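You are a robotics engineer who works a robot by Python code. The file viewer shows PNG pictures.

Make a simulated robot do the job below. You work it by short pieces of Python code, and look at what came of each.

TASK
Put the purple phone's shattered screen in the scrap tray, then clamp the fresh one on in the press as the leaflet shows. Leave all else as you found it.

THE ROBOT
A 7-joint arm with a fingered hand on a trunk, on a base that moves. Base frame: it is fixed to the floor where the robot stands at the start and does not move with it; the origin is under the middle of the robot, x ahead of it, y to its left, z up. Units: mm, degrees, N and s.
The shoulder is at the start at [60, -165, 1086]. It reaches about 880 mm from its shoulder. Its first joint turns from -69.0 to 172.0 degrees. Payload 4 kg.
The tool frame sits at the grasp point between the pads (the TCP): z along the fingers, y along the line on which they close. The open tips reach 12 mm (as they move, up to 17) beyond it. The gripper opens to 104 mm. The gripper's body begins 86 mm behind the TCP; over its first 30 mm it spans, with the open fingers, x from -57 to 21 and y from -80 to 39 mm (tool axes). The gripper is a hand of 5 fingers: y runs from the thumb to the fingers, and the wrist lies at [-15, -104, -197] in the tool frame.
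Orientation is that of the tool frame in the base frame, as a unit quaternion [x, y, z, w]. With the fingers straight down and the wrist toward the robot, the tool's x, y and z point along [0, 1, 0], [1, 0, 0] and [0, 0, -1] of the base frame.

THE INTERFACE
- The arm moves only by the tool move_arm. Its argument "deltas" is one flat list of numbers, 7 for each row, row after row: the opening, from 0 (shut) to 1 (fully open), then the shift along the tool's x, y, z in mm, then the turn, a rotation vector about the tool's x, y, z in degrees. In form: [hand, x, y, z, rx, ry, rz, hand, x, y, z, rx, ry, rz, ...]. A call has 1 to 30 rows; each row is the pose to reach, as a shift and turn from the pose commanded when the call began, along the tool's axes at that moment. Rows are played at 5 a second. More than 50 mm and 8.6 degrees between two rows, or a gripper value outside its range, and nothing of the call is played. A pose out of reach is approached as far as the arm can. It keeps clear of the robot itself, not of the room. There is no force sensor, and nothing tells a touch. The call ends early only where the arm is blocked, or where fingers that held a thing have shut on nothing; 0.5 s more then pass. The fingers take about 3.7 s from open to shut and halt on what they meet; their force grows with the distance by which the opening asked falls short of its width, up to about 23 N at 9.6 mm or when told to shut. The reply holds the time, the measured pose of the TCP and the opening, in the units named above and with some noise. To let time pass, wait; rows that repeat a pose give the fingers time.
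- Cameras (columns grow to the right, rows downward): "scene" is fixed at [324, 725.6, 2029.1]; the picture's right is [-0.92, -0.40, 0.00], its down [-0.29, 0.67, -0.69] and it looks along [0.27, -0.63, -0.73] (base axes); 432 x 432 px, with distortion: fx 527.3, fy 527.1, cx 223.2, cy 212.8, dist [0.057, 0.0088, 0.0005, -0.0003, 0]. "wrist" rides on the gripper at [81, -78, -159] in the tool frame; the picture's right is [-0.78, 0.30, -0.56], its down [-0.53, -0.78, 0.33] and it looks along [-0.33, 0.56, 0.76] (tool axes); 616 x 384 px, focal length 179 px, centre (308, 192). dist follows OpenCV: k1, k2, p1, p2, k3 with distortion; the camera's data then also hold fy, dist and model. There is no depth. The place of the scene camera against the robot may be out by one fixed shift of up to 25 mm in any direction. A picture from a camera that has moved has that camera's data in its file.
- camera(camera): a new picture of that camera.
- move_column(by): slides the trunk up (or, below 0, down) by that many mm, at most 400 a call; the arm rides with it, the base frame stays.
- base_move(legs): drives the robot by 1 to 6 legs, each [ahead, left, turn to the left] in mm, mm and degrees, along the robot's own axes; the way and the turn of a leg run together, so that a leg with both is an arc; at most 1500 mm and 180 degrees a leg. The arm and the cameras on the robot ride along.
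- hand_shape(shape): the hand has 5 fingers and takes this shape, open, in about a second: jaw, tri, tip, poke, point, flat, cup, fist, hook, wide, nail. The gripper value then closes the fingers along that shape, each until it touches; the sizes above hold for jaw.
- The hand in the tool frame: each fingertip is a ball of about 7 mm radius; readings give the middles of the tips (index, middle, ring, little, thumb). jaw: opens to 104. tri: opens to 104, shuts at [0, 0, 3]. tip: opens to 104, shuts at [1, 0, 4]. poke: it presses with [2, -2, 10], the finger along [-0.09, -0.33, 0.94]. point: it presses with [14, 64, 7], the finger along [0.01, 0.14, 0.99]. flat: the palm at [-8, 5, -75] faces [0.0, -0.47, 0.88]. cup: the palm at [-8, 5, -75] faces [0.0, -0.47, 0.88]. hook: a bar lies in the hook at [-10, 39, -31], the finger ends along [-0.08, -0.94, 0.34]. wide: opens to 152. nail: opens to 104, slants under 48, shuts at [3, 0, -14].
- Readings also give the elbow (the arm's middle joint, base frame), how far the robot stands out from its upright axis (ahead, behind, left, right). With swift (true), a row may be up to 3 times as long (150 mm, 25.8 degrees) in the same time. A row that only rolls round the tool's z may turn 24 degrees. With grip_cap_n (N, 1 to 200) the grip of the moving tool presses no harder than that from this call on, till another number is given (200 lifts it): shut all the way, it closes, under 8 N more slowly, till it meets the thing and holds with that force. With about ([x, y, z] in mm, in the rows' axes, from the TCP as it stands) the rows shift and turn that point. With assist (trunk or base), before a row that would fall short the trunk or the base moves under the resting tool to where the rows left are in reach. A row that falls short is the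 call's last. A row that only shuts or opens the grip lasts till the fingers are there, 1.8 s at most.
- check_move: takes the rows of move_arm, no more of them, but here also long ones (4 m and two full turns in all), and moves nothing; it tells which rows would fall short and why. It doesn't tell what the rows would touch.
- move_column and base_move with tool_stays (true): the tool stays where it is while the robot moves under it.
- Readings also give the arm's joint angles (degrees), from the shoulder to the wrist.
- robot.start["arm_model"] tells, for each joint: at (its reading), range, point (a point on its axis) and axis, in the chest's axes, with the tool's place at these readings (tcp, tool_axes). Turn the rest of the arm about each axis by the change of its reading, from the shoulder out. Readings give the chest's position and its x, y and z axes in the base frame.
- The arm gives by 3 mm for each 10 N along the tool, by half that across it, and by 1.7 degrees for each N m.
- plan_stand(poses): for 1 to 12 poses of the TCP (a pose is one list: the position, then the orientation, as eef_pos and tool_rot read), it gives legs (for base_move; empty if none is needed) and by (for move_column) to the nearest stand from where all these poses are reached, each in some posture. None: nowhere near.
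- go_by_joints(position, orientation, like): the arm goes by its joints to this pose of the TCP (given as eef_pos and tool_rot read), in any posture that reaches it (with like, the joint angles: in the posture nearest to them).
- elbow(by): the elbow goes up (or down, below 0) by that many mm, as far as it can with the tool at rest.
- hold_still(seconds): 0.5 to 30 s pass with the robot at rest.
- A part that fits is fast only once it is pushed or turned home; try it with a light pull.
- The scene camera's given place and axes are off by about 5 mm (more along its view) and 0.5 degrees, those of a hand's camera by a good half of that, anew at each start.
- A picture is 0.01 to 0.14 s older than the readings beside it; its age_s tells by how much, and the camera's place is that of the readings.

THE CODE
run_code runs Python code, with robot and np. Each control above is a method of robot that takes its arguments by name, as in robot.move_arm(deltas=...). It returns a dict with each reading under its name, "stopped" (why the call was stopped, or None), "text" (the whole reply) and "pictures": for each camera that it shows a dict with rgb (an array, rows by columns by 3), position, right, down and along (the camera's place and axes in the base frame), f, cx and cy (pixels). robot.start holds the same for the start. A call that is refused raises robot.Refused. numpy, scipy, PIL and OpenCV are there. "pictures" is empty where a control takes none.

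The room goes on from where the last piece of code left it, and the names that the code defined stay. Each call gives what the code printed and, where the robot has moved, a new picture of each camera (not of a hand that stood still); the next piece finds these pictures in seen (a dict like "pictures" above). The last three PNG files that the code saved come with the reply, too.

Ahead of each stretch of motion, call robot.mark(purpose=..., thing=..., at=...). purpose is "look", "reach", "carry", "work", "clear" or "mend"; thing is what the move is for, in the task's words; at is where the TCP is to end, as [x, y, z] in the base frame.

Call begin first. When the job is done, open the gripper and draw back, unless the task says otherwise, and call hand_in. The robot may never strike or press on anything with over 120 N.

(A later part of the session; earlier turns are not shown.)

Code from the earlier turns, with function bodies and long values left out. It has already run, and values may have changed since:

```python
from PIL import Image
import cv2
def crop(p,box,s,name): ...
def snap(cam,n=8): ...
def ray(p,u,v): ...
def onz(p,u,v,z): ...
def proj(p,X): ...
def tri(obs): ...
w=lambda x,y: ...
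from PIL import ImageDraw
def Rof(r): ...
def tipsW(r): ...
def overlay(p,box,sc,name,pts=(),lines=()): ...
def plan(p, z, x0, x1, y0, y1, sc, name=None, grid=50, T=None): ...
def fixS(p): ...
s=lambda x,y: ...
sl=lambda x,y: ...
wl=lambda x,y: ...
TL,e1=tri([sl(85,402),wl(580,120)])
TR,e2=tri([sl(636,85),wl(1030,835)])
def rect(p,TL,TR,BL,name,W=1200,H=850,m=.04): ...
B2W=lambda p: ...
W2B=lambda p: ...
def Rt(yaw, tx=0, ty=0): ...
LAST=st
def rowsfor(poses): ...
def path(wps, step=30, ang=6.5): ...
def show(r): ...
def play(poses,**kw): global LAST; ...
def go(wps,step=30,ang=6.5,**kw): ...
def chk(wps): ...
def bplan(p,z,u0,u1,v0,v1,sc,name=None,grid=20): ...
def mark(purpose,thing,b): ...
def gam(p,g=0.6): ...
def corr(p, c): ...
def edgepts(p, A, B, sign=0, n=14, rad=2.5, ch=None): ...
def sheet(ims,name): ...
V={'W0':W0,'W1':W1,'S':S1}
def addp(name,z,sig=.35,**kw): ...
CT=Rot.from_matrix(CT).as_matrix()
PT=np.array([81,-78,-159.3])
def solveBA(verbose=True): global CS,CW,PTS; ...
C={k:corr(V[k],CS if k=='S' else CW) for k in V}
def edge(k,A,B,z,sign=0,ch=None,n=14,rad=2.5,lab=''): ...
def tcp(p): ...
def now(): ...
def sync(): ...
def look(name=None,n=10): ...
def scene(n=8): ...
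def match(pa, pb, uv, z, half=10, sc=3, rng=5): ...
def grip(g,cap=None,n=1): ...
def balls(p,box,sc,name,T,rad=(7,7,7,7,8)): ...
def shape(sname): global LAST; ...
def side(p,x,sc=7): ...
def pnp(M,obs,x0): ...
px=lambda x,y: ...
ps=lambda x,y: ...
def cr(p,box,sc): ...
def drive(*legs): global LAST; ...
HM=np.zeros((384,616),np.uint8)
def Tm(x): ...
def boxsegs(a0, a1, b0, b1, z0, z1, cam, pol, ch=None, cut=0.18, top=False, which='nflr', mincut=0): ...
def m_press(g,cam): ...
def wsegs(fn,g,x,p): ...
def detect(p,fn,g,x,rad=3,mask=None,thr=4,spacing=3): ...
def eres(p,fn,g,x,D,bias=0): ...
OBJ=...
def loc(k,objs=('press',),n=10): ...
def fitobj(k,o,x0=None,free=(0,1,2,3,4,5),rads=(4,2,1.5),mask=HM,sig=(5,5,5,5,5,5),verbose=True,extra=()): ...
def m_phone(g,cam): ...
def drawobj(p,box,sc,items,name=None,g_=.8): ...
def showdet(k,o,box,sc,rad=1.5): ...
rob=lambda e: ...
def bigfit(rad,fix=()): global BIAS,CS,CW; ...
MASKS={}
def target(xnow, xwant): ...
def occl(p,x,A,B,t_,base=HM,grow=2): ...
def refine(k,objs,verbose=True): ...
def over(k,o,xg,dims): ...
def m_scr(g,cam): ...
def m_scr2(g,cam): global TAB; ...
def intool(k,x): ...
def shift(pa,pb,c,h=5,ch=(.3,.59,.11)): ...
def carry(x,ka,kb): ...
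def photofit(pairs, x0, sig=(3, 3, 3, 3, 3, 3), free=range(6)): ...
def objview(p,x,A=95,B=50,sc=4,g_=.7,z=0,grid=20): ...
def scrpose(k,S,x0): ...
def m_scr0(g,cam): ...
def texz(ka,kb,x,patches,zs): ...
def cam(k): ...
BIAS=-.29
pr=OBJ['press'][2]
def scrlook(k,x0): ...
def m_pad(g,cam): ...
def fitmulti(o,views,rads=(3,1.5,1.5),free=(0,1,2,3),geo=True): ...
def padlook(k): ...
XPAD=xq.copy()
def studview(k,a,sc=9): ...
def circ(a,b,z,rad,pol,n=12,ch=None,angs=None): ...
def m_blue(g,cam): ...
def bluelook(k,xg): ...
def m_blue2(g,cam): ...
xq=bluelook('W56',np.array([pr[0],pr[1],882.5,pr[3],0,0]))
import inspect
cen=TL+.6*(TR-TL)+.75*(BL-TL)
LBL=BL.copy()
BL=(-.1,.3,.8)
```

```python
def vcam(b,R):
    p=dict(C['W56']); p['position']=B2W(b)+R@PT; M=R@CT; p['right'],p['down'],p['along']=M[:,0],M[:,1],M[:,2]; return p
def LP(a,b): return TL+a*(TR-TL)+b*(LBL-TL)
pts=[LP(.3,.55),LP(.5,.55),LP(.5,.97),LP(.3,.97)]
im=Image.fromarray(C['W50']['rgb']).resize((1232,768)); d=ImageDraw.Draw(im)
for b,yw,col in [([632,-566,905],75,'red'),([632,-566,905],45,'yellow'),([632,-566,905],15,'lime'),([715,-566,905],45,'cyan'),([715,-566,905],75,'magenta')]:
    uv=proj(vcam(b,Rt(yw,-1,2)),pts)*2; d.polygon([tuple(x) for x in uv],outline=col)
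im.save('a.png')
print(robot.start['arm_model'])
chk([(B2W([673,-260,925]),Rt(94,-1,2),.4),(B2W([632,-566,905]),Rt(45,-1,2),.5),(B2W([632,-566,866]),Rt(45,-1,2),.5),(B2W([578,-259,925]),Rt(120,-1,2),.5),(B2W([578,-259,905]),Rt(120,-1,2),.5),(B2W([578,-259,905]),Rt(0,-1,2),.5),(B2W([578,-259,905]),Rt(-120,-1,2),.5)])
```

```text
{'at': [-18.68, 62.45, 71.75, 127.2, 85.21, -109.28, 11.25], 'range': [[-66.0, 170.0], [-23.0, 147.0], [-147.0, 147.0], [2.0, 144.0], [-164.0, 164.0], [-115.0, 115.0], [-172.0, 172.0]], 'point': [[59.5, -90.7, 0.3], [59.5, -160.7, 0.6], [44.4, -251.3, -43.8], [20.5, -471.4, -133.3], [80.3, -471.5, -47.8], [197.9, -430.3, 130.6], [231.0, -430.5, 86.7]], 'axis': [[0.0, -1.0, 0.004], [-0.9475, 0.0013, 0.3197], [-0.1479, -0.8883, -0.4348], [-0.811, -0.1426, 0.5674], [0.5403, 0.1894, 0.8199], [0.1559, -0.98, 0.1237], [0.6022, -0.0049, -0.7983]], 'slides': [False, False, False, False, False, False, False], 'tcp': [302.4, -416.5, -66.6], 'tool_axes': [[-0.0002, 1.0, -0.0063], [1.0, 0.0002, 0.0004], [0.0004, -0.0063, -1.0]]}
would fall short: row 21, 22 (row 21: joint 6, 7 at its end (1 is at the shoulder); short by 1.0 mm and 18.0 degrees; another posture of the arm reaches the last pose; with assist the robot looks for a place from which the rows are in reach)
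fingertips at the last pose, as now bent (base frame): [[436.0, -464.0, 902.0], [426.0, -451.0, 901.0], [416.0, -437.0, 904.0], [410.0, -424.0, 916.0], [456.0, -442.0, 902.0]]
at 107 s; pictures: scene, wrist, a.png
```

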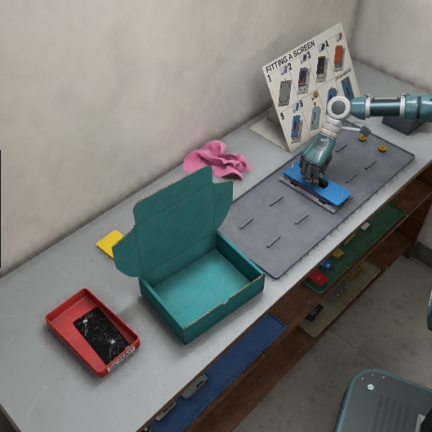

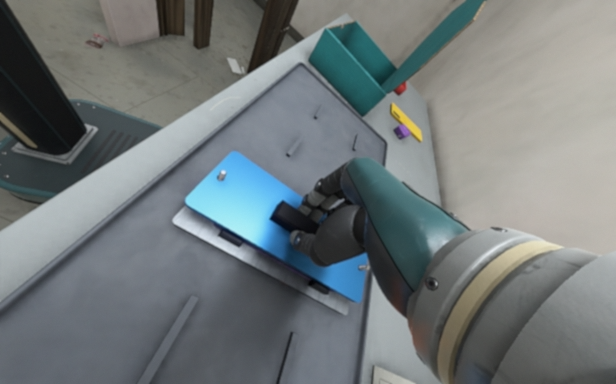

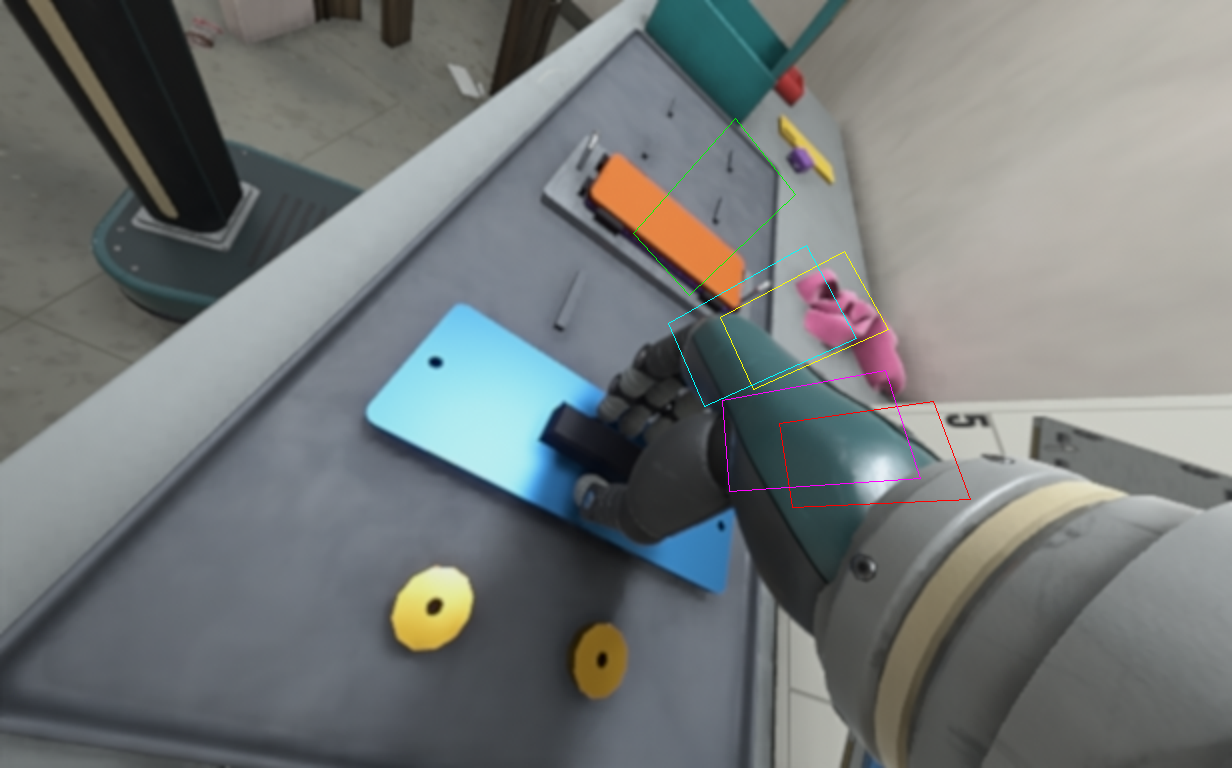

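```python
mark('clear','top plate of the press',[673,-260,925])
go([(B2W([673.0,-259.9,897.3]),None,0.0)]); grip(0.33)
go([(B2W([673,-260,922]),None,0.36,13)])
mark('reach','first nut',[632,-566,866])
go([(B2W([668,-295,930]),Rt(88,-1,2),0.5,36),(B2W([636,-535,915]),Rt(50,-1,2),0.9,36),(B2W([631,-565,897]),Rt(45,-1,2),1.0,20)])
shape('tri'); print(LAST['text'])
look('W57'); crop(C['W57'],(0,0,616,384),2,'a.png'); rect(C['W57'],TL,TR,LBL,'b.png')
S9=scene(12); crop(S9,(260,100,432,230),6,'c.png')
```

```text
t 107.0 stopped None | bench [ 672.3 -259.7  897.8] cmd [ 673.  -259.9  897.3] roterr [-0.2  0.1 -0.2] grip 11.2
  joints [-49.6, 108.1, 38.7, 87.0, 141.5, -68.2, -75.6] elbow [211.2, -619.2, 1149.7] trunk [-582.0, 328.0] base [55.9, -132.8, -0.9]
  tips [[4.5, 13.0, 3.8], [-11.5, 13.0, 4.9], [-28.1, 12.7, 0.1], [-41.8, 9.8, -11.6], [-0.1, -16.1, 2.5]]
t 108.5 stopped None | bench [ 672.2 -259.4  897.6] cmd [ 673.  -259.9  897.3] roterr [-0.2  0.1 -0.2] grip 35.3
  joints [-49.7, 108.1, 38.7, 87.0, 141.6, -68.1, -75.7] elbow [211.2, -619.2, 1149.7] trunk [-582.0, 328.0] base [55.9, -132.8, -0.9]
  tips [[6.0, 23.6, 4.6], [-11.1, 23.5, 3.7], [-27.7, 25.1, 0.9], [-42.3, 26.6, -11.9], [0.3, -24.7, 2.8]]
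t 109.5 stopped None | bench [ 673.  -258.5  922.4] cmd [ 673. -260.  922.] roterr [-0.2  0.1 -0.2] grip 38.3
  joints [-46.7, 108.3, 39.3, 86.7, 141.4, -70.9, -73.4] elbow [206.5, -616.3, 1157.3] trunk [-582.0, 328.0] base [55.9, -132.8, -0.9]
  tips [[6.2, 25.8, 3.4], [-11.4, 26.1, 4.1], [-27.6, 26.2, 1.3], [-42.1, 27.8, -12.3], [0.4, -26.9, 2.6]]
t 112.1 stopped None | bench [ 632.6 -566.2  896.9] cmd [ 631. -565.  897.] roterr [-0.3  0.2 -0.1] grip 96.7
  joints [-31.8, 68.4, 61.8, 75.2, 97.0, -90.9, -53.3] elbow [58.5, -620.5, 993.0] trunk [-582.0, 328.0] base [55.9, -132.8, -0.9]
  tips [[5.7, 58.0, 2.5], [-11.4, 59.1, 4.6], [-27.7, 58.9, 0.8], [-42.1, 53.7, -18.8], [0.2, -59.1, 1.8]]
t 113.0 stopped None | bench [ 632.7 -566.   897.3] cmd [ 631. -565.  897.] roterr [-0.1  0.1 -0.1] grip 96.1
  joints [-31.8, 68.5, 61.8, 75.3, 96.9, -90.9, -53.3] elbow [58.5, -620.5, 993.0] trunk [-582.0, 328.0] base [55.9, -132.8, -0.9]
  tips [[7.1, 57.0, 2.8], [-9.2, 59.6, 3.1], [-26.2, -7.2, -53.1], [-36.8, -8.7, -56.6], [0.2, -59.1, 1.8]]
time: 113.0
eef_pos: [382.6, -757.8, 897.3]
tool_rot: [0.547, 0.837, 0.018, -0.01]
grip_width: 96.1
shape: tri
fingertips: [[7.1, 57.0, 2.8], [-9.2, 59.6, 3.1], [-26.2, -7.2, -53.1], [-36.8, -8.7, -56.6], [0.2, -59.1, 1.8]]
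joint angles: [-31.8, 68.5, 61.8, 75.3, 96.9, -90.9, -53.3]
elbow: [58.5, -620.5, 993.0]
trunk travel left (down, up): [-582.0, 328.0]
robot x, y, heading: [55.9, -132.8, -0.9]
stands out: [412.0, 240.0, 240.0, 745.0]
chest position: [55.5, -137.1, 1087.3]
chest axes: [[0.9999, -0.0133, -0.0006], [0.0133, 0.9999, 0.0048], [0.0005, -0.0048, 1.0]]
tcp(cam) [ 631.9 -565.   896.9] err [ 0.9 -0.  -0.1] rot [-0.13, 0.12, -0.16]
at 116 s; pictures: scene, wrist, a.png, b.png, c.png
```

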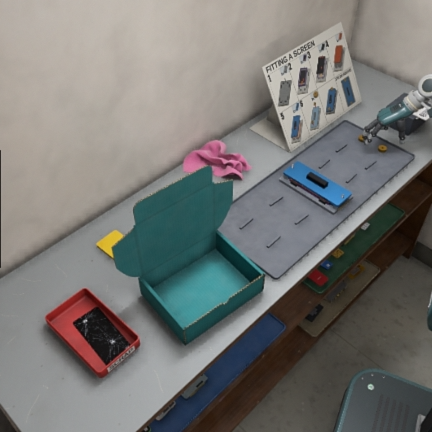

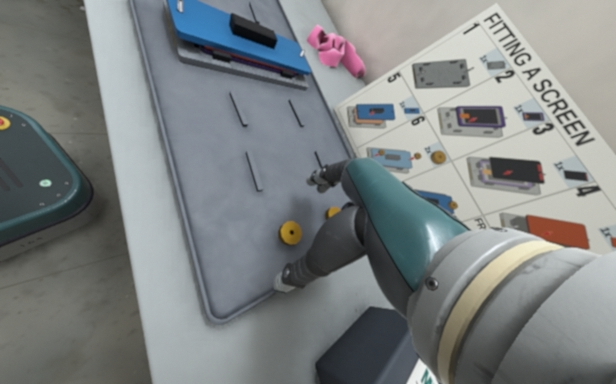

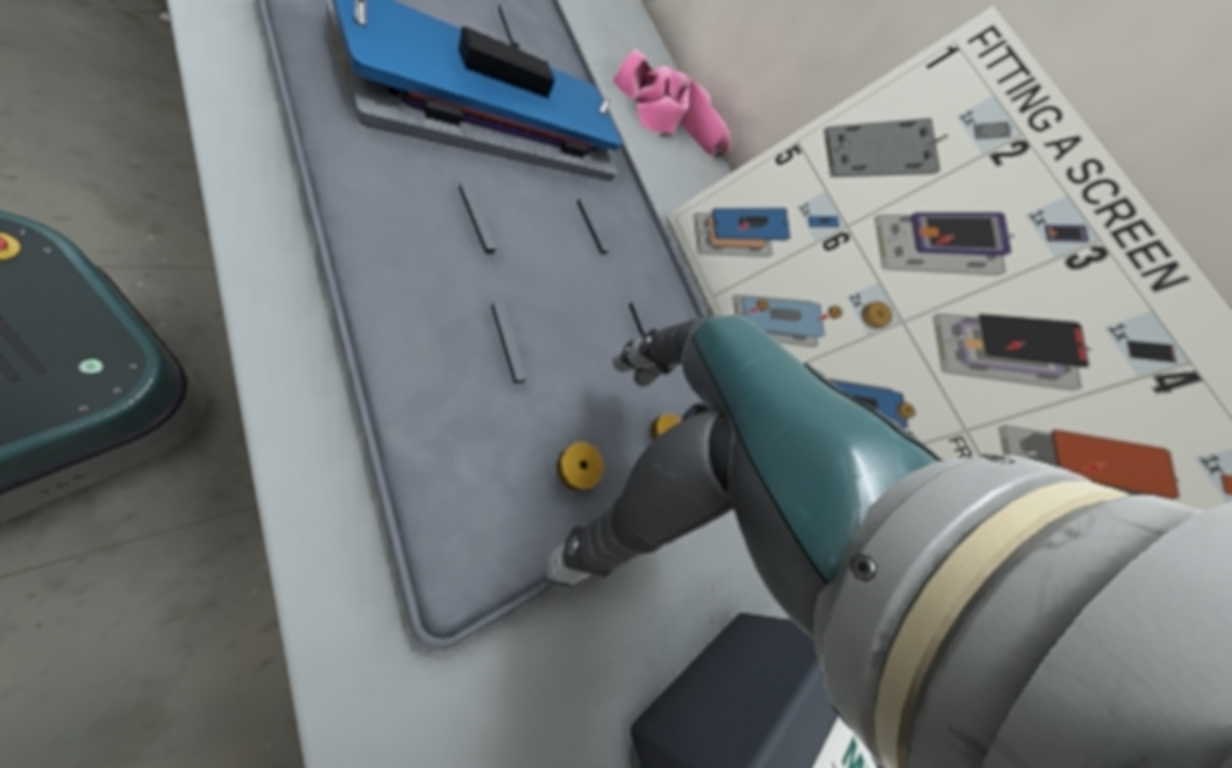

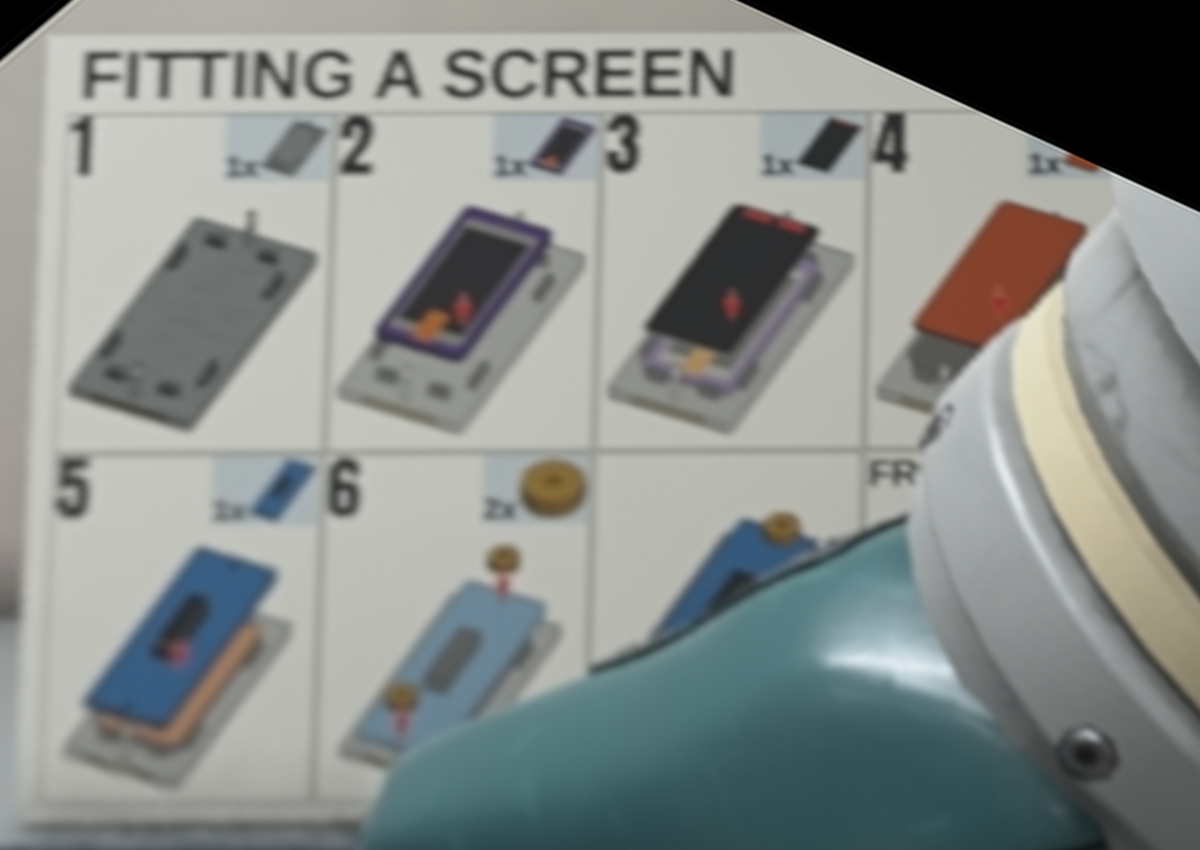

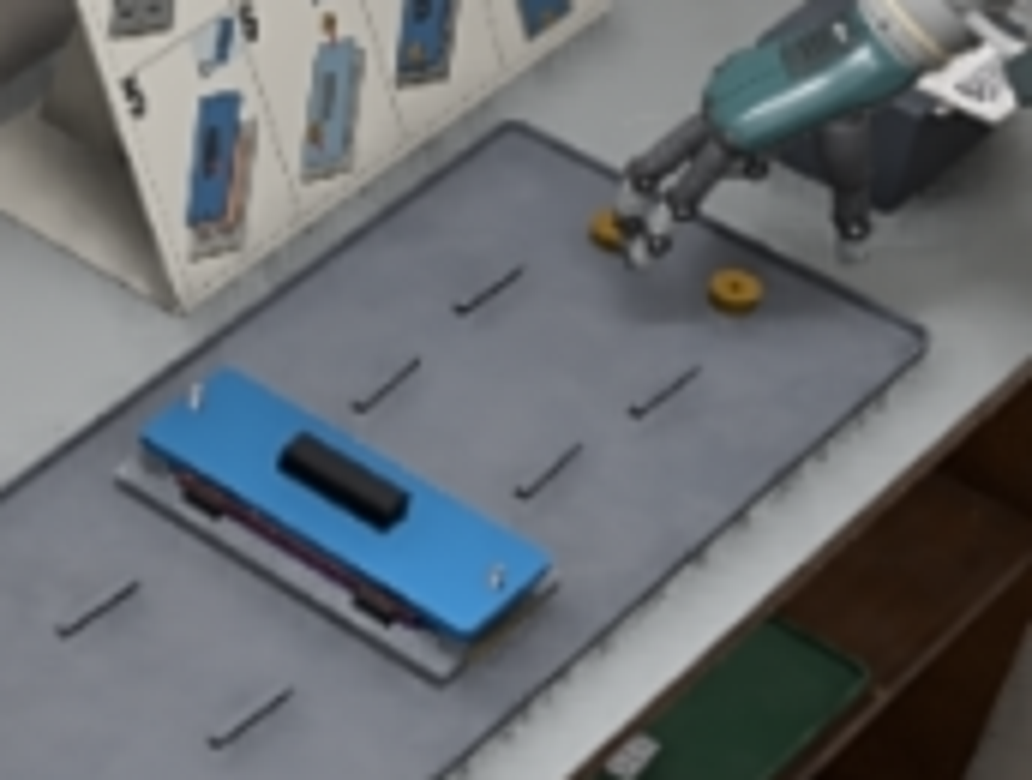

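```python
YL=(.8,.3,-1.1)
def m_nut(g,cam):
    r,h,rh=g; o=[]
    for i in range(12):
        t=np.radians(30*i); n=np.array([np.cos(t),np.sin(t),0]); e=np.array([-n[1],n[0],0]); c=r*n
        front=(cam-c)@n>0
        if not front: o.append((list(c-2*e),list(c+2*e),list(n),-1,YL))
        elif (cam-c)@n/np.linalg.norm(cam-c)>.2:
            o.append((list(c-2*e),list(c+2*e),list(n),-1,(.7,.3,0)))
            o.append((list(c-2*e-[0,0,h]),list(c+2*e-[0,0,h]),list(n),1,(0,0,1.)))
    return o+circ(0,0,0,rh,1,n=8,ch=(.6,.4,0))
OBJ['n1']=[m_nut,np.array([14.3,9.,3.]),np.array([632.5,-566.7,861.5,15,0,0])]
OBJ['n2']=[m_nut,np.array([14.3,9.,3.]),np.array([714.7,-566.3,861.5,15,0,0])]
XB=np.array([674.9,-258.9,883.1,0.32,0,0])
OBJ['blue2']=[OBJ['blue'][0],OBJ['blue'][1],XB]
Z0=np.zeros_like(HM)
MASKS['W57','press']=occl(C['W57'],XB,107.3,38.2,8,base=Z0,grow=1)|occl(C['W57'],XPAD,81.5,37.8,6,base=Z0,grow=1)
g1,x1=fitmulti('n1',[(C[k],Z0) for k in('W50','W51','W52','W57')])
g2,x2=fitmulti('n2',[(C[k],Z0) for k in('W50','W51','W52')])
OBJ['n1'][1:]=g1,x1; OBJ['n2'][1:]=g2,x2
sheet([drawobj(C['W57'],(270,213,310,253),15,[('n1',x1,(255,0,0))]),cr(C['W57'],(270,213,310,253),15)],'a.png')
drawobj(C['W57'],(160,0,320,100),8,[('blue2',XB,(255,255,0)),('press',pr,(255,0,0))],'b.png')
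drawobj(C['S'],(350,128,395,160),24,[('n1',x1,(255,0,0)),('n2',x2,(255,0,0))],'c.png')
print(xq)
```

```text
code71:16: RuntimeWarning: invalid value encountered in sqrt
  print(o,g.round(2).tolist(),x.round(2).tolist(),'sd',np.sqrt(np.diag(np.linalg.inv(so.jac.T@so.jac))).round(2).tolist(),[(len(D),round(float(np.median(np.abs(eres(p,fn,g,x,D,-.1)))),2)) for (p,m),D in zip(views,Ds)]); return g,x
n1 [13.86, 7.26, 2.73] [631.77, -566.72, 866.63, 15.17, 0.0, 0.0] sd [0.04, 0.64, 0.05, nan, 0.04, 0.06, nan] [(18, 0.5), (18, 0.25), (15, 0.3), (22, 0.5)]
n2 [13.35, 8.36, 2.56] [709.31, -566.11, 870.23, 12.39, 0.0, 0.0] sd [0.15, 0.31, 0.06, 1.14, 0.11, 1.91, 4.0] [(22, 0.25), (22, 0.18), (22, 0.12)]
[ 674.7 -259.   883.1    0.2   -0.2   -0.1]
at 116 s; pictures: a.png, b.png, c.png
```

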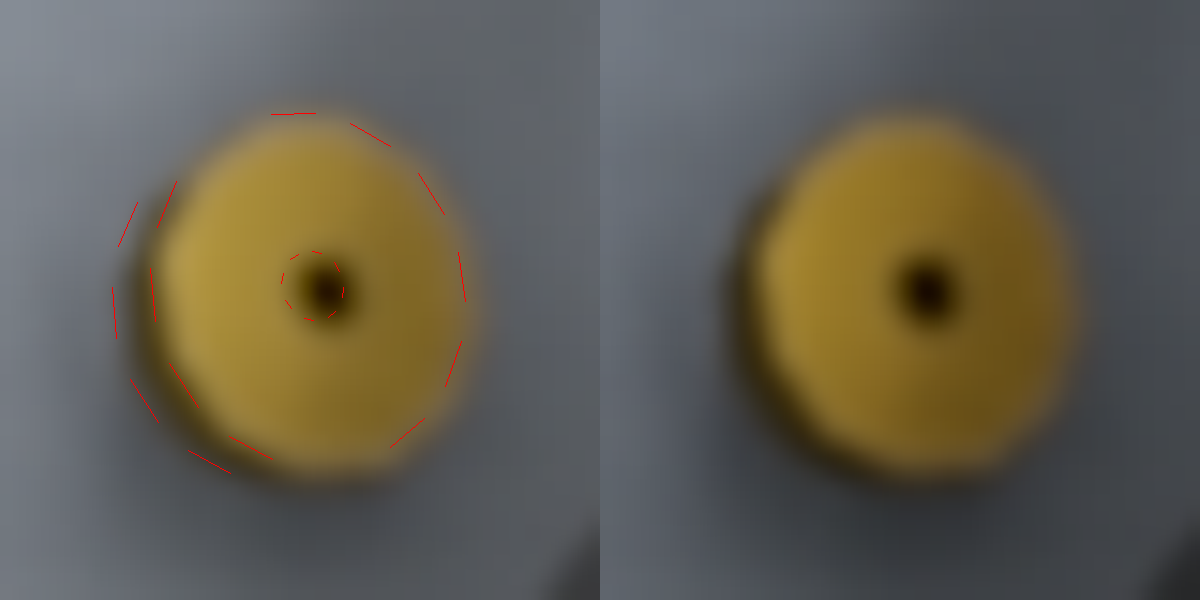

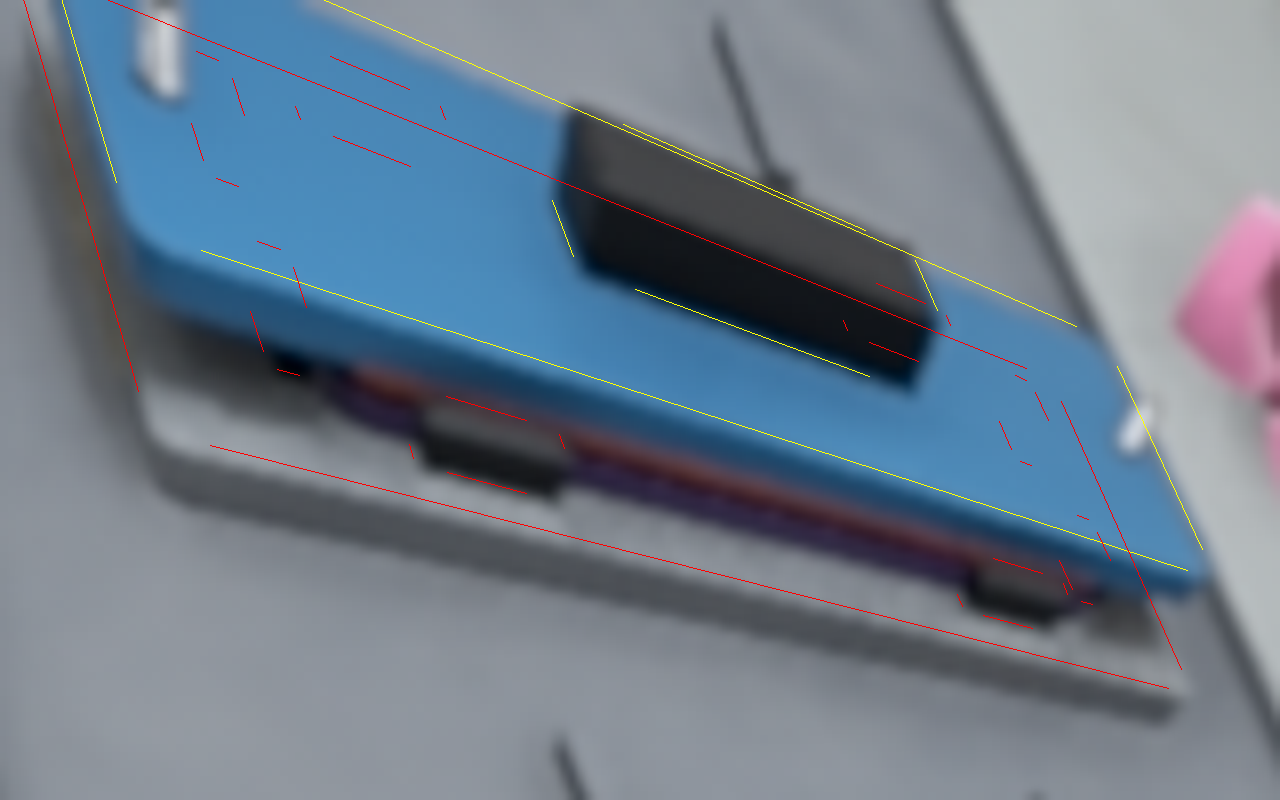

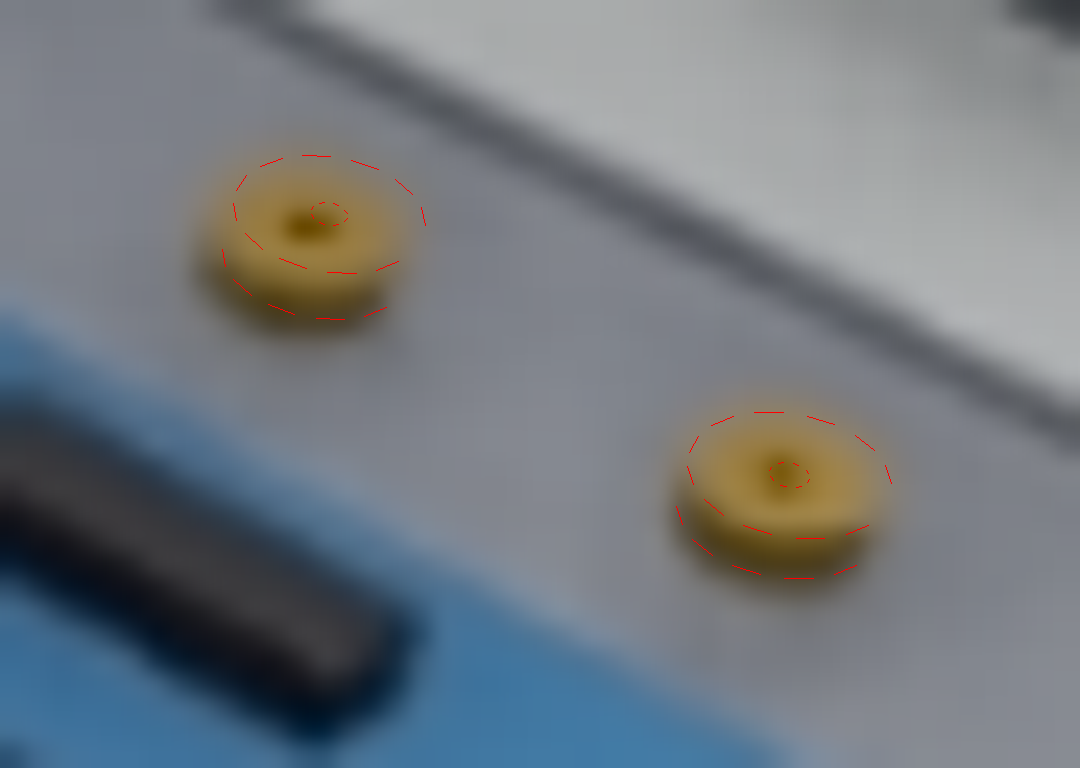

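```python
for o,uv in (('n1',(632.5,-566.7)),('n2',(714,-566.3))): OBJ[o][1]=np.array([14.2,10.,2.8]); OBJ[o][2]=np.array([*uv,862.8,15,0,0])
g1,x1=fitmulti('n1',[(C[k],Z0) for k in('W50','W51','W52')],free=(0,1,3))
g2,x2=fitmulti('n2',[(C[k],Z0) for k in('W50','W51','W52')],free=(0,1,3))
g3,x3=fitmulti('n1',[(C[k],Z0) for k in('W57',)],free=(0,1,3))
g4,x4=fitmulti('n1',[(C[k],Z0) for k in('S',)],free=(0,1))
g4,x4=fitmulti('n2',[(C[k],Z0) for k in('S',)],free=(0,1))
intool('W57',x3)
refine('W57',['press','blue2'])
g3,x3=fitmulti('n1',[(C[k],Z0) for k in('W57',)],free=(0,1,3))
intool('W57',x3)
for tx,ty in [(-1,2),(-1,0),(0,0),(-1,1)]:
    R=Rt(45,tx,ty); print(tx,ty,[(R@np.array(t))[2].round(2) for t in ([6,19,3.9],[-10,19,4.2],[0,-20,2.7])])
```

```text
n1 [14.35, 10.0, 2.8] [632.19, -566.81, 862.8, 14.2, 0.0, 0.0] sd [0.05, 4.0, 0.05, 0.05, 0.05, 3.07] [(18, 0.29), (18, 0.11), (15, 0.21)]
n2 [13.86, 8.88, 2.67] [713.75, -566.51, 862.8, 14.57, 0.0, 0.0] sd [0.05, 0.3, 0.06, 0.06, 0.05, 4.0] [(22, 0.17), (22, 0.23), (22, 0.21)]
n1 [13.79, 8.56, 2.39] [634.7, -567.5, 862.8, 14.79, 0.0, 0.0] sd [0.11, 0.55, 0.13, 0.12, 0.11, 4.0] [(22, 0.1)]
n1 [12.16, 11.02, 3.91] [634.15, -570.4, 862.8, 15.0, 0.0, 0.0] sd [0.34, 0.74, 0.42, 0.35, 0.4] [(24, 0.11)]
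n2 [12.58, 10.83, 3.85] [714.04, -570.33, 862.8, 15.0, 0.0, 0.0] sd [0.36, 0.75, 0.41, 0.35, 0.4] [(24, 0.09)]
in tool [-5.  -0.4 33.9] [  2.1  -1.3 -59.6]
W57 dv [-0.41, -2.05, -0.35, -0.12, -0.1, 0.03] [('press', 38, 0.06), ('blue2', 64, 0.14)] 
  TCP [631.32, -563.34, 897.43] err [0.32, 1.66, 0.43] rot [-0.0, 0.18, -0.11]
n1 [13.81, 8.65, 2.4] [634.39, -565.83, 862.8, 15.18, 0.0, 0.0] sd [0.11, 0.56, 0.13, 0.12, 0.11, 4.0] [(22, 0.1)]
in tool [-5.2 -0.2 34.5] [  2.1  -1.4 -60.1]
-1 2 [np.float64(-3.36), np.float64(-4.21), np.float64(-3.05)]
-1 0 [np.float64(-3.57), np.float64(-3.87), np.float64(-3.05)]
0 0 [np.float64(-3.9), np.float64(-4.2), np.float64(-2.7)]
-1 1 [np.float64(-3.46), np.float64(-4.04), np.float64(-3.05)]
at 116 s; pictures: none, as the robot has not moved
```

```python
OBJ['n1'][1]=np.array([13.9,10.,2.6]); OBJ['n2'][1]=np.array([13.9,10.,2.6]); OBJ['n2'][2]=x2
mark('reach','first nut',[632.4,-567.4,866])
go([(B2W([632.3,-567.6,874]),Rt(45,-1,0.5),0.42,2.9),(B2W([632.3,-567.6,867.0]),None,0.40,3.5)]); 
look('W58')
x=fitobj('W58','n1',x3,free=(0,1,3),mask=Z0); intool('W58',x)
t,R=tcp(V['W58']); T=[t+R@np.array(q) for q in LAST['fingertips']]
sheet([drawobj(C['W58'],(275,180,355,270),8,[('n1',x,(255,0,0))]),balls(C['W58'],(275,180,355,270),8,None,T)],'a.png')
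S9=scene(12); crop(S9,(350,115,410,170),16,'b.png')
```

```text
t 118.9 stopped None | bench [ 630.6 -567.6  866.9] cmd [ 632.3 -567.6  867. ] roterr [-0.1 -0.1 -0.2] grip 40.8
  joints [-31.5, 65.9, 59.2, 76.1, 95.4, -87.4, -55.9] elbow [54.1, -615.3, 975.6] trunk [-582.0, 328.0] base [55.9, -132.8, -0.9]
  tips [[9.4, 26.8, 4.0], [-9.2, 26.0, 3.3], [-24.4, -7.0, -56.3], [-35.4, -7.8, -62.6], [-0.6, -26.5, 3.1]]
tcp(cam) [ 632.4 -568.3  867.8] err [ 0.1 -0.7  0.8] rot [-0.07, -0.14, -0.13]
n1 [635.13, -568.16, 862.8, 15.19, 0.0, 0.0] sd [0.13, 0.15, 5.0] n [22] med 0.17
in tool [-1.9  2.   5. ] [  1.2   0.2 -60.1]
at 119 s; pictures: scene, wrist, a.png, b.png
```

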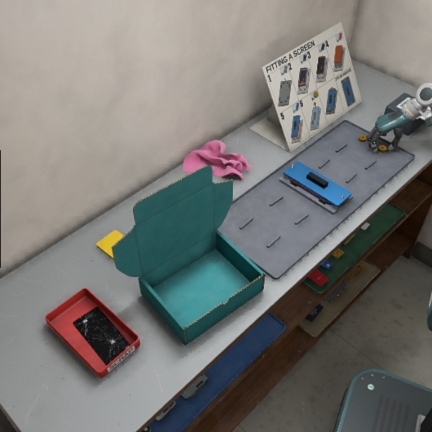

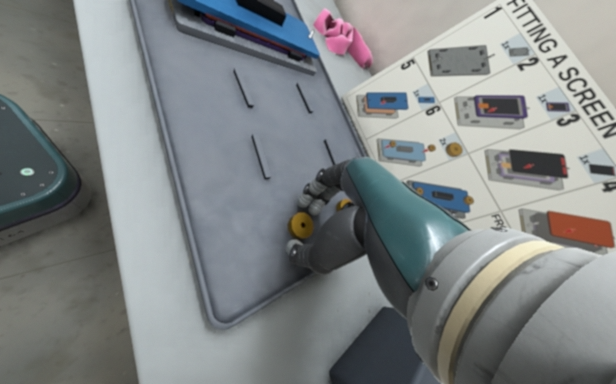

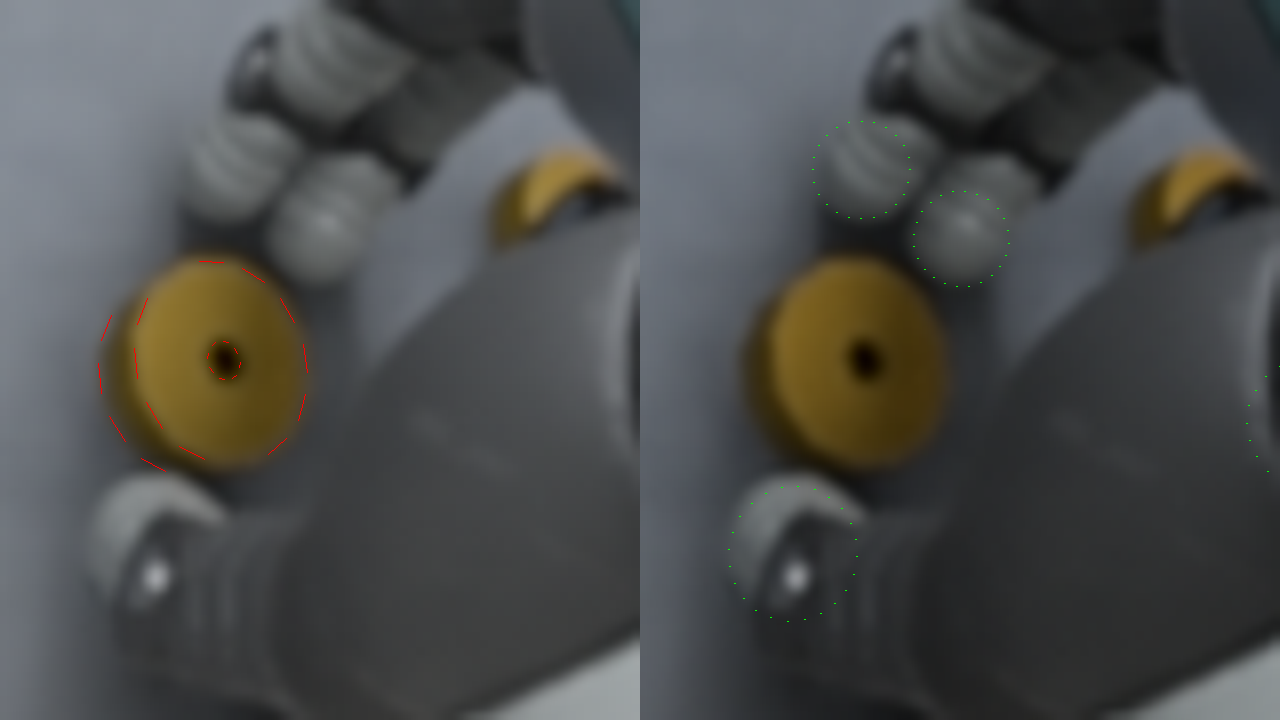

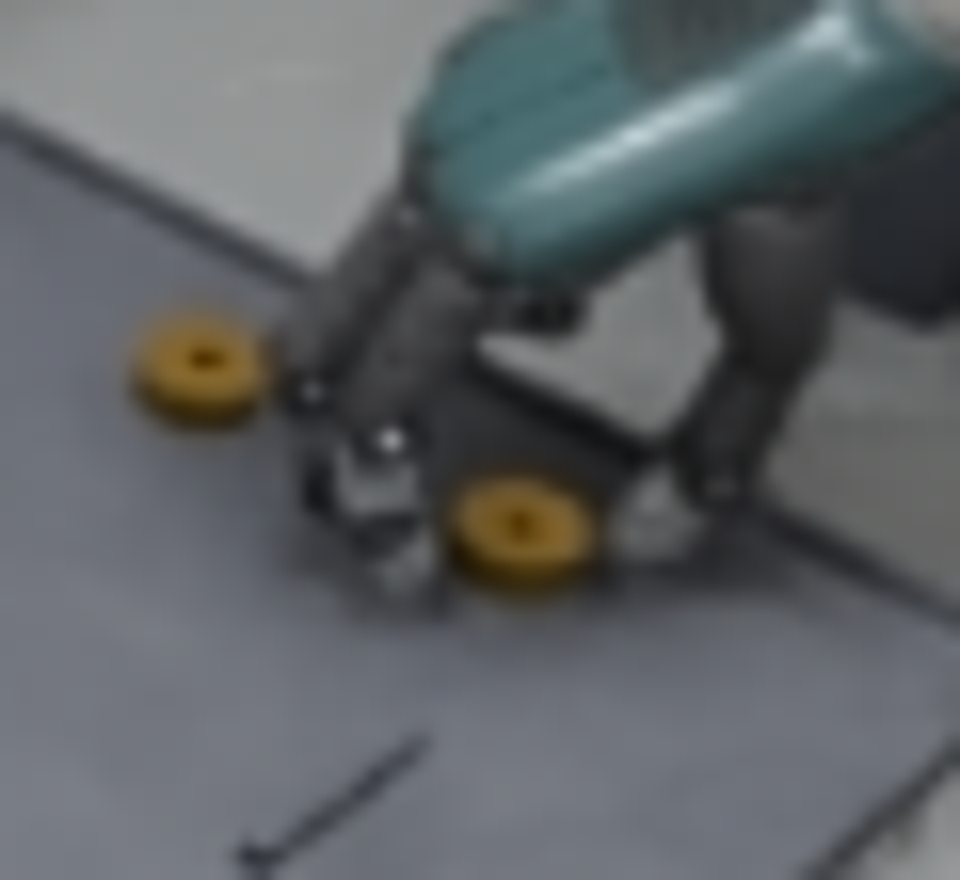

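```python
go([(B2W([632.9,-567.8,865.8]),None,0.38)]); grip(0.0,cap=12)
look('W59')
x=fitobj('W59','n1',x,free=(0,1,3),mask=Z0); intool('W59',x)
t,R=tcp(V['W59']); T=[t+R@np.array(q) for q in LAST['fingertips']]
sheet([drawobj(C['W59'],(275,180,355,270),8,[('n1',x,(255,0,0))]),balls(C['W59'],(275,180,355,270),8,None,T)],'a.png')
S9=scene(12); crop(S9,(350,115,410,170),16,'b.png')
```

```text
t 119.4 stopped None | bench [ 632.8 -569.1  866.6] cmd [ 632.9 -567.8  865.8] roterr [-0.1 -0.1 -0.2] grip 39.9
  joints [-31.4, 66.0, 59.0, 76.0, 95.4, -87.3, -56.1] elbow [54.1, -615.3, 975.6] trunk [-582.0, 328.0] base [55.9, -132.8, -0.9]
  tips [[9.4, 26.8, 4.0], [-8.6, 27.3, 3.9], [-25.3, -7.2, -55.0], [-37.5, -8.0, -62.6], [-0.3, -27.5, 3.3]]
t 121.1 stopped None | bench [ 633.2 -569.   866.5] cmd [ 632.9 -567.8  865.8] roterr [-0.1 -0.1 -0.2] grip 20.8
  joints [-31.4, 66.0, 58.9, 75.9, 95.5, -87.2, -56.1] elbow [54.1, -615.3, 975.6] trunk [-582.0, 328.0] base [55.9, -132.8, -0.9]
  tips [[8.9, 16.7, 3.4], [-9.2, 15.4, 4.0], [-24.9, -6.9, -61.3], [-35.9, -8.5, -66.2], [-0.3, -17.9, 2.1]]
tcp(cam) [ 631.7 -568.2  867.8] err [-1.2 -0.4  2. ] rot [-0.07, 0.03, -0.01]
n1 [636.14, -566.26, 862.8, 15.14, 0.0, 0.0] sd [0.15, 0.19, 5.0] n [21] med 0.27
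in tool [-1.8  4.4  5.1] [  1.2   0.1 -60.1]
at 121 s; pictures: scene, wrist, a.png, b.png
```

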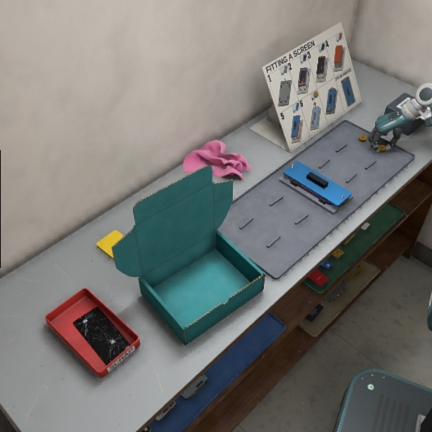

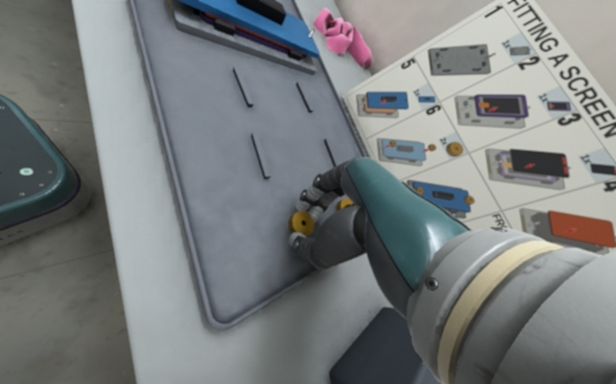

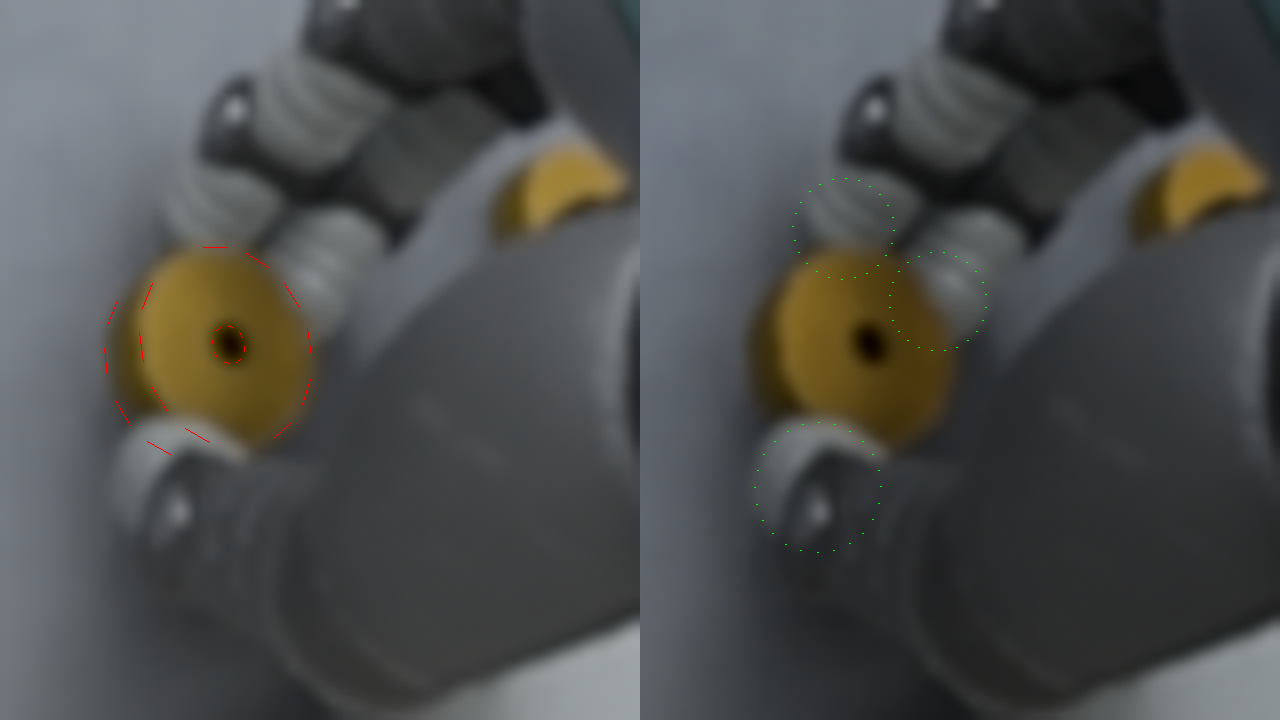

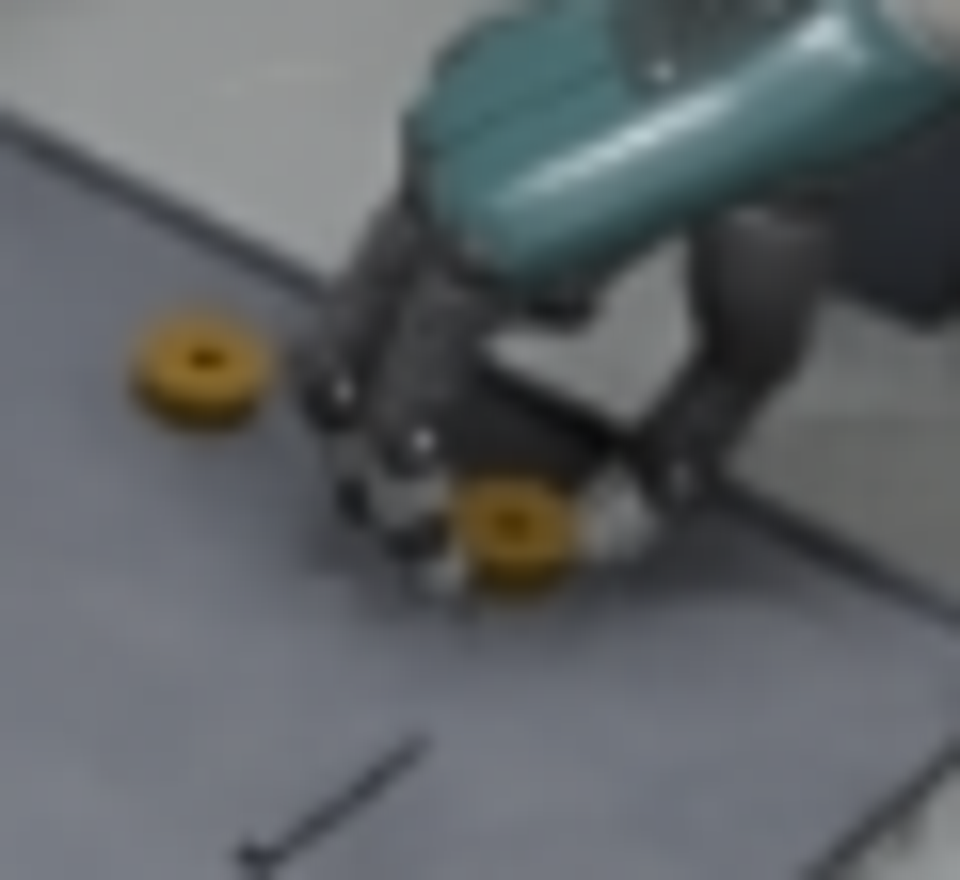

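```python
HM3=np.zeros_like(HM); cv2.circle(HM3,(297,242),11,1,-1); HM3[235:260,297:330]=1
def m_nuttop(g,cam):
    r,h,rh=g; o=[]
    for i in range(24):
        t=np.radians(15*i); n=np.array([np.cos(t),np.sin(t),0]); e=np.array([-n[1],n[0],0]); c=(r+(.25 if i%2 else 0))*n
        s_=(cam-c)@n/np.linalg.norm(cam-c)
        if s_<0: o.append((list(c-e),list(c+e),list(n),-1,YL))
        elif s_>.25: o.append((list(c-e),list(c+e),list(n),-1,(.7,.3,0)))
    return o+circ(0,0,0,rh,1,n=8,ch=(.6,.4,0))
OBJ['nt']=[m_nuttop,np.array([13.7,10,2.6]),x.copy()]
for k in('W57','W58','W59'):
    x0=np.array([635,-567.3,862.8,15,0,0]); xx=fitobj(k,'nt',x0,free=(0,1,4,5),mask=HM3 if k=='W59' else Z0,sig=(5,5,5,5,15,15)); intool(k,xx)
sheet([cr(gam(C['W58'],.8),(283,200,323,250),16),cr(gam(C['W59'],.8),(283,200,323,250),16)],'a.png')
```

```text
nt [634.25, -565.82, 862.8, 15.0, 2.37, 0.57] sd [0.12, 0.14, 1.02, 1.77] n [28] med 0.14
in tool [-5.1 -0.3 34.5] [  2.8   1.  -59.8]
nt [634.96, -568.1, 862.8, 15.0, -0.28, 2.74] sd [0.11, 0.12, 0.85, 1.36] n [28] med 0.06
in tool [-1.7  1.9  5. ] [ -1.5   1.4 -59.9]
nt [635.92, -566.44, 862.8, 15.0, 0.9, 0.11] sd [0.0, 0.18, 1.32, 1.85] n [25] med 0.24
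in tool [-1.7  4.1  5.1] [  1.6   1.  -60. ]
at 121 s; pictures: a.png
```

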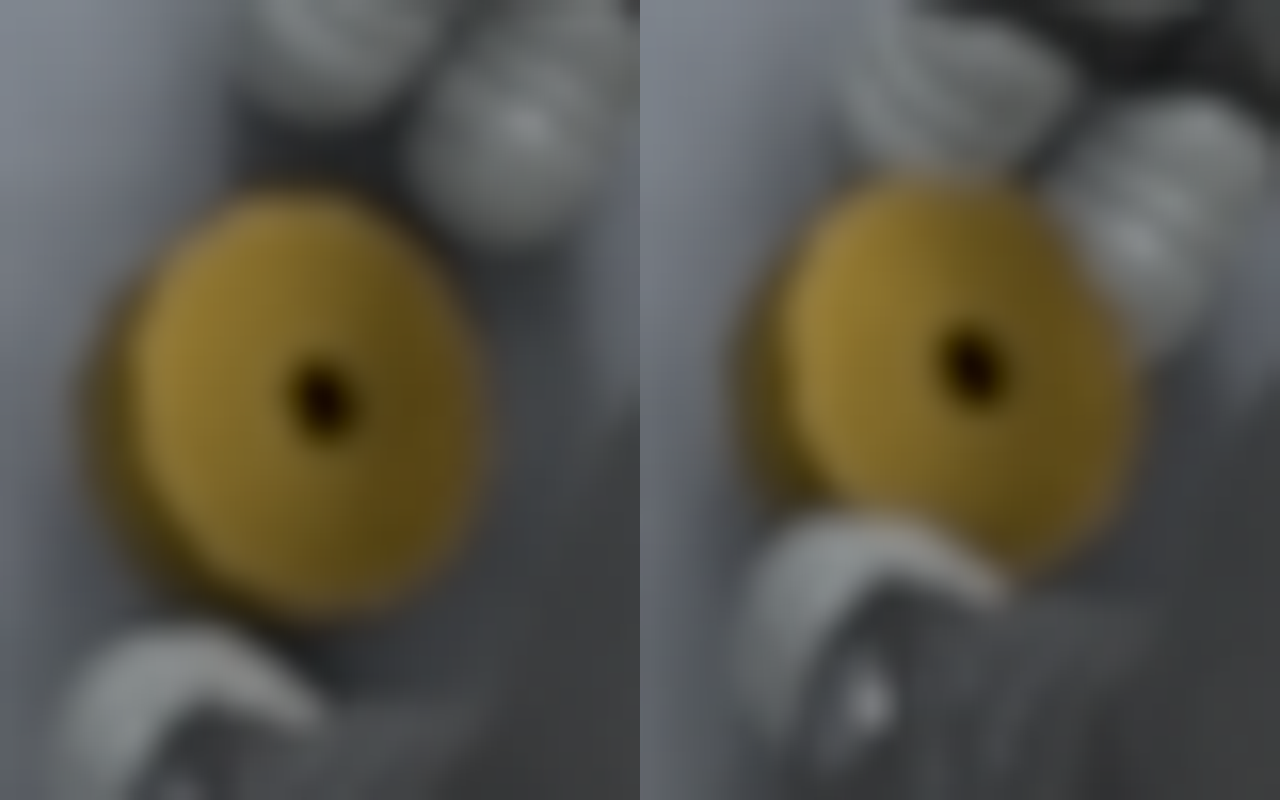

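```python
mark('carry','first nut',[578,-261,897])
go([(B2W([632.9,-567.8,880]),None,0.0,7.2)])
look('W60')
xx=fitobj('W60','nt',carry(xx,'W59','W60'),free=(0,1,4,5),mask=HM3,sig=(5,5,5,5,15,15)); intool('W60',xx)
sheet([cr(gam(C['W59'],.8),(283,200,323,250),16),cr(gam(C['W60'],.8),(283,200,323,250),16)],'a.png')
S9=scene(12); crop(S9,(350,115,410,170),16,'b.png')
```

```text
t 122.0 stopped None | bench [ 631.9 -568.3  882. ] cmd [ 632.9 -567.8  880. ] roterr [-0.1 -0.1 -0.2] grip 20.6
  joints [-31.2, 66.7, 60.6, 76.2, 95.3, -89.0, -55.1] elbow [53.2, -617.9, 982.3] trunk [-582.0, 328.0] base [55.9, -132.8, -0.9]
  tips [[8.8, 15.8, 3.7], [-9.2, 15.4, 4.0], [-25.8, -6.3, -64.5], [-37.4, -5.8, -70.4], [-0.6, -19.1, 3.5]]
tcp(cam) [ 632.3 -569.2  881.6] err [-0.6 -1.4  1.6] rot [-0.09, -0.12, -0.15]
nt [636.03, -567.68, 876.55, 15.14, 1.04, 0.04] sd [0.0, 0.18, 1.3, 2.04] n [25] med 0.26
in tool [-1.6  3.6  5.1] [  1.7   1.2 -60. ]
at 122 s; pictures: scene, wrist, a.png, b.png
```

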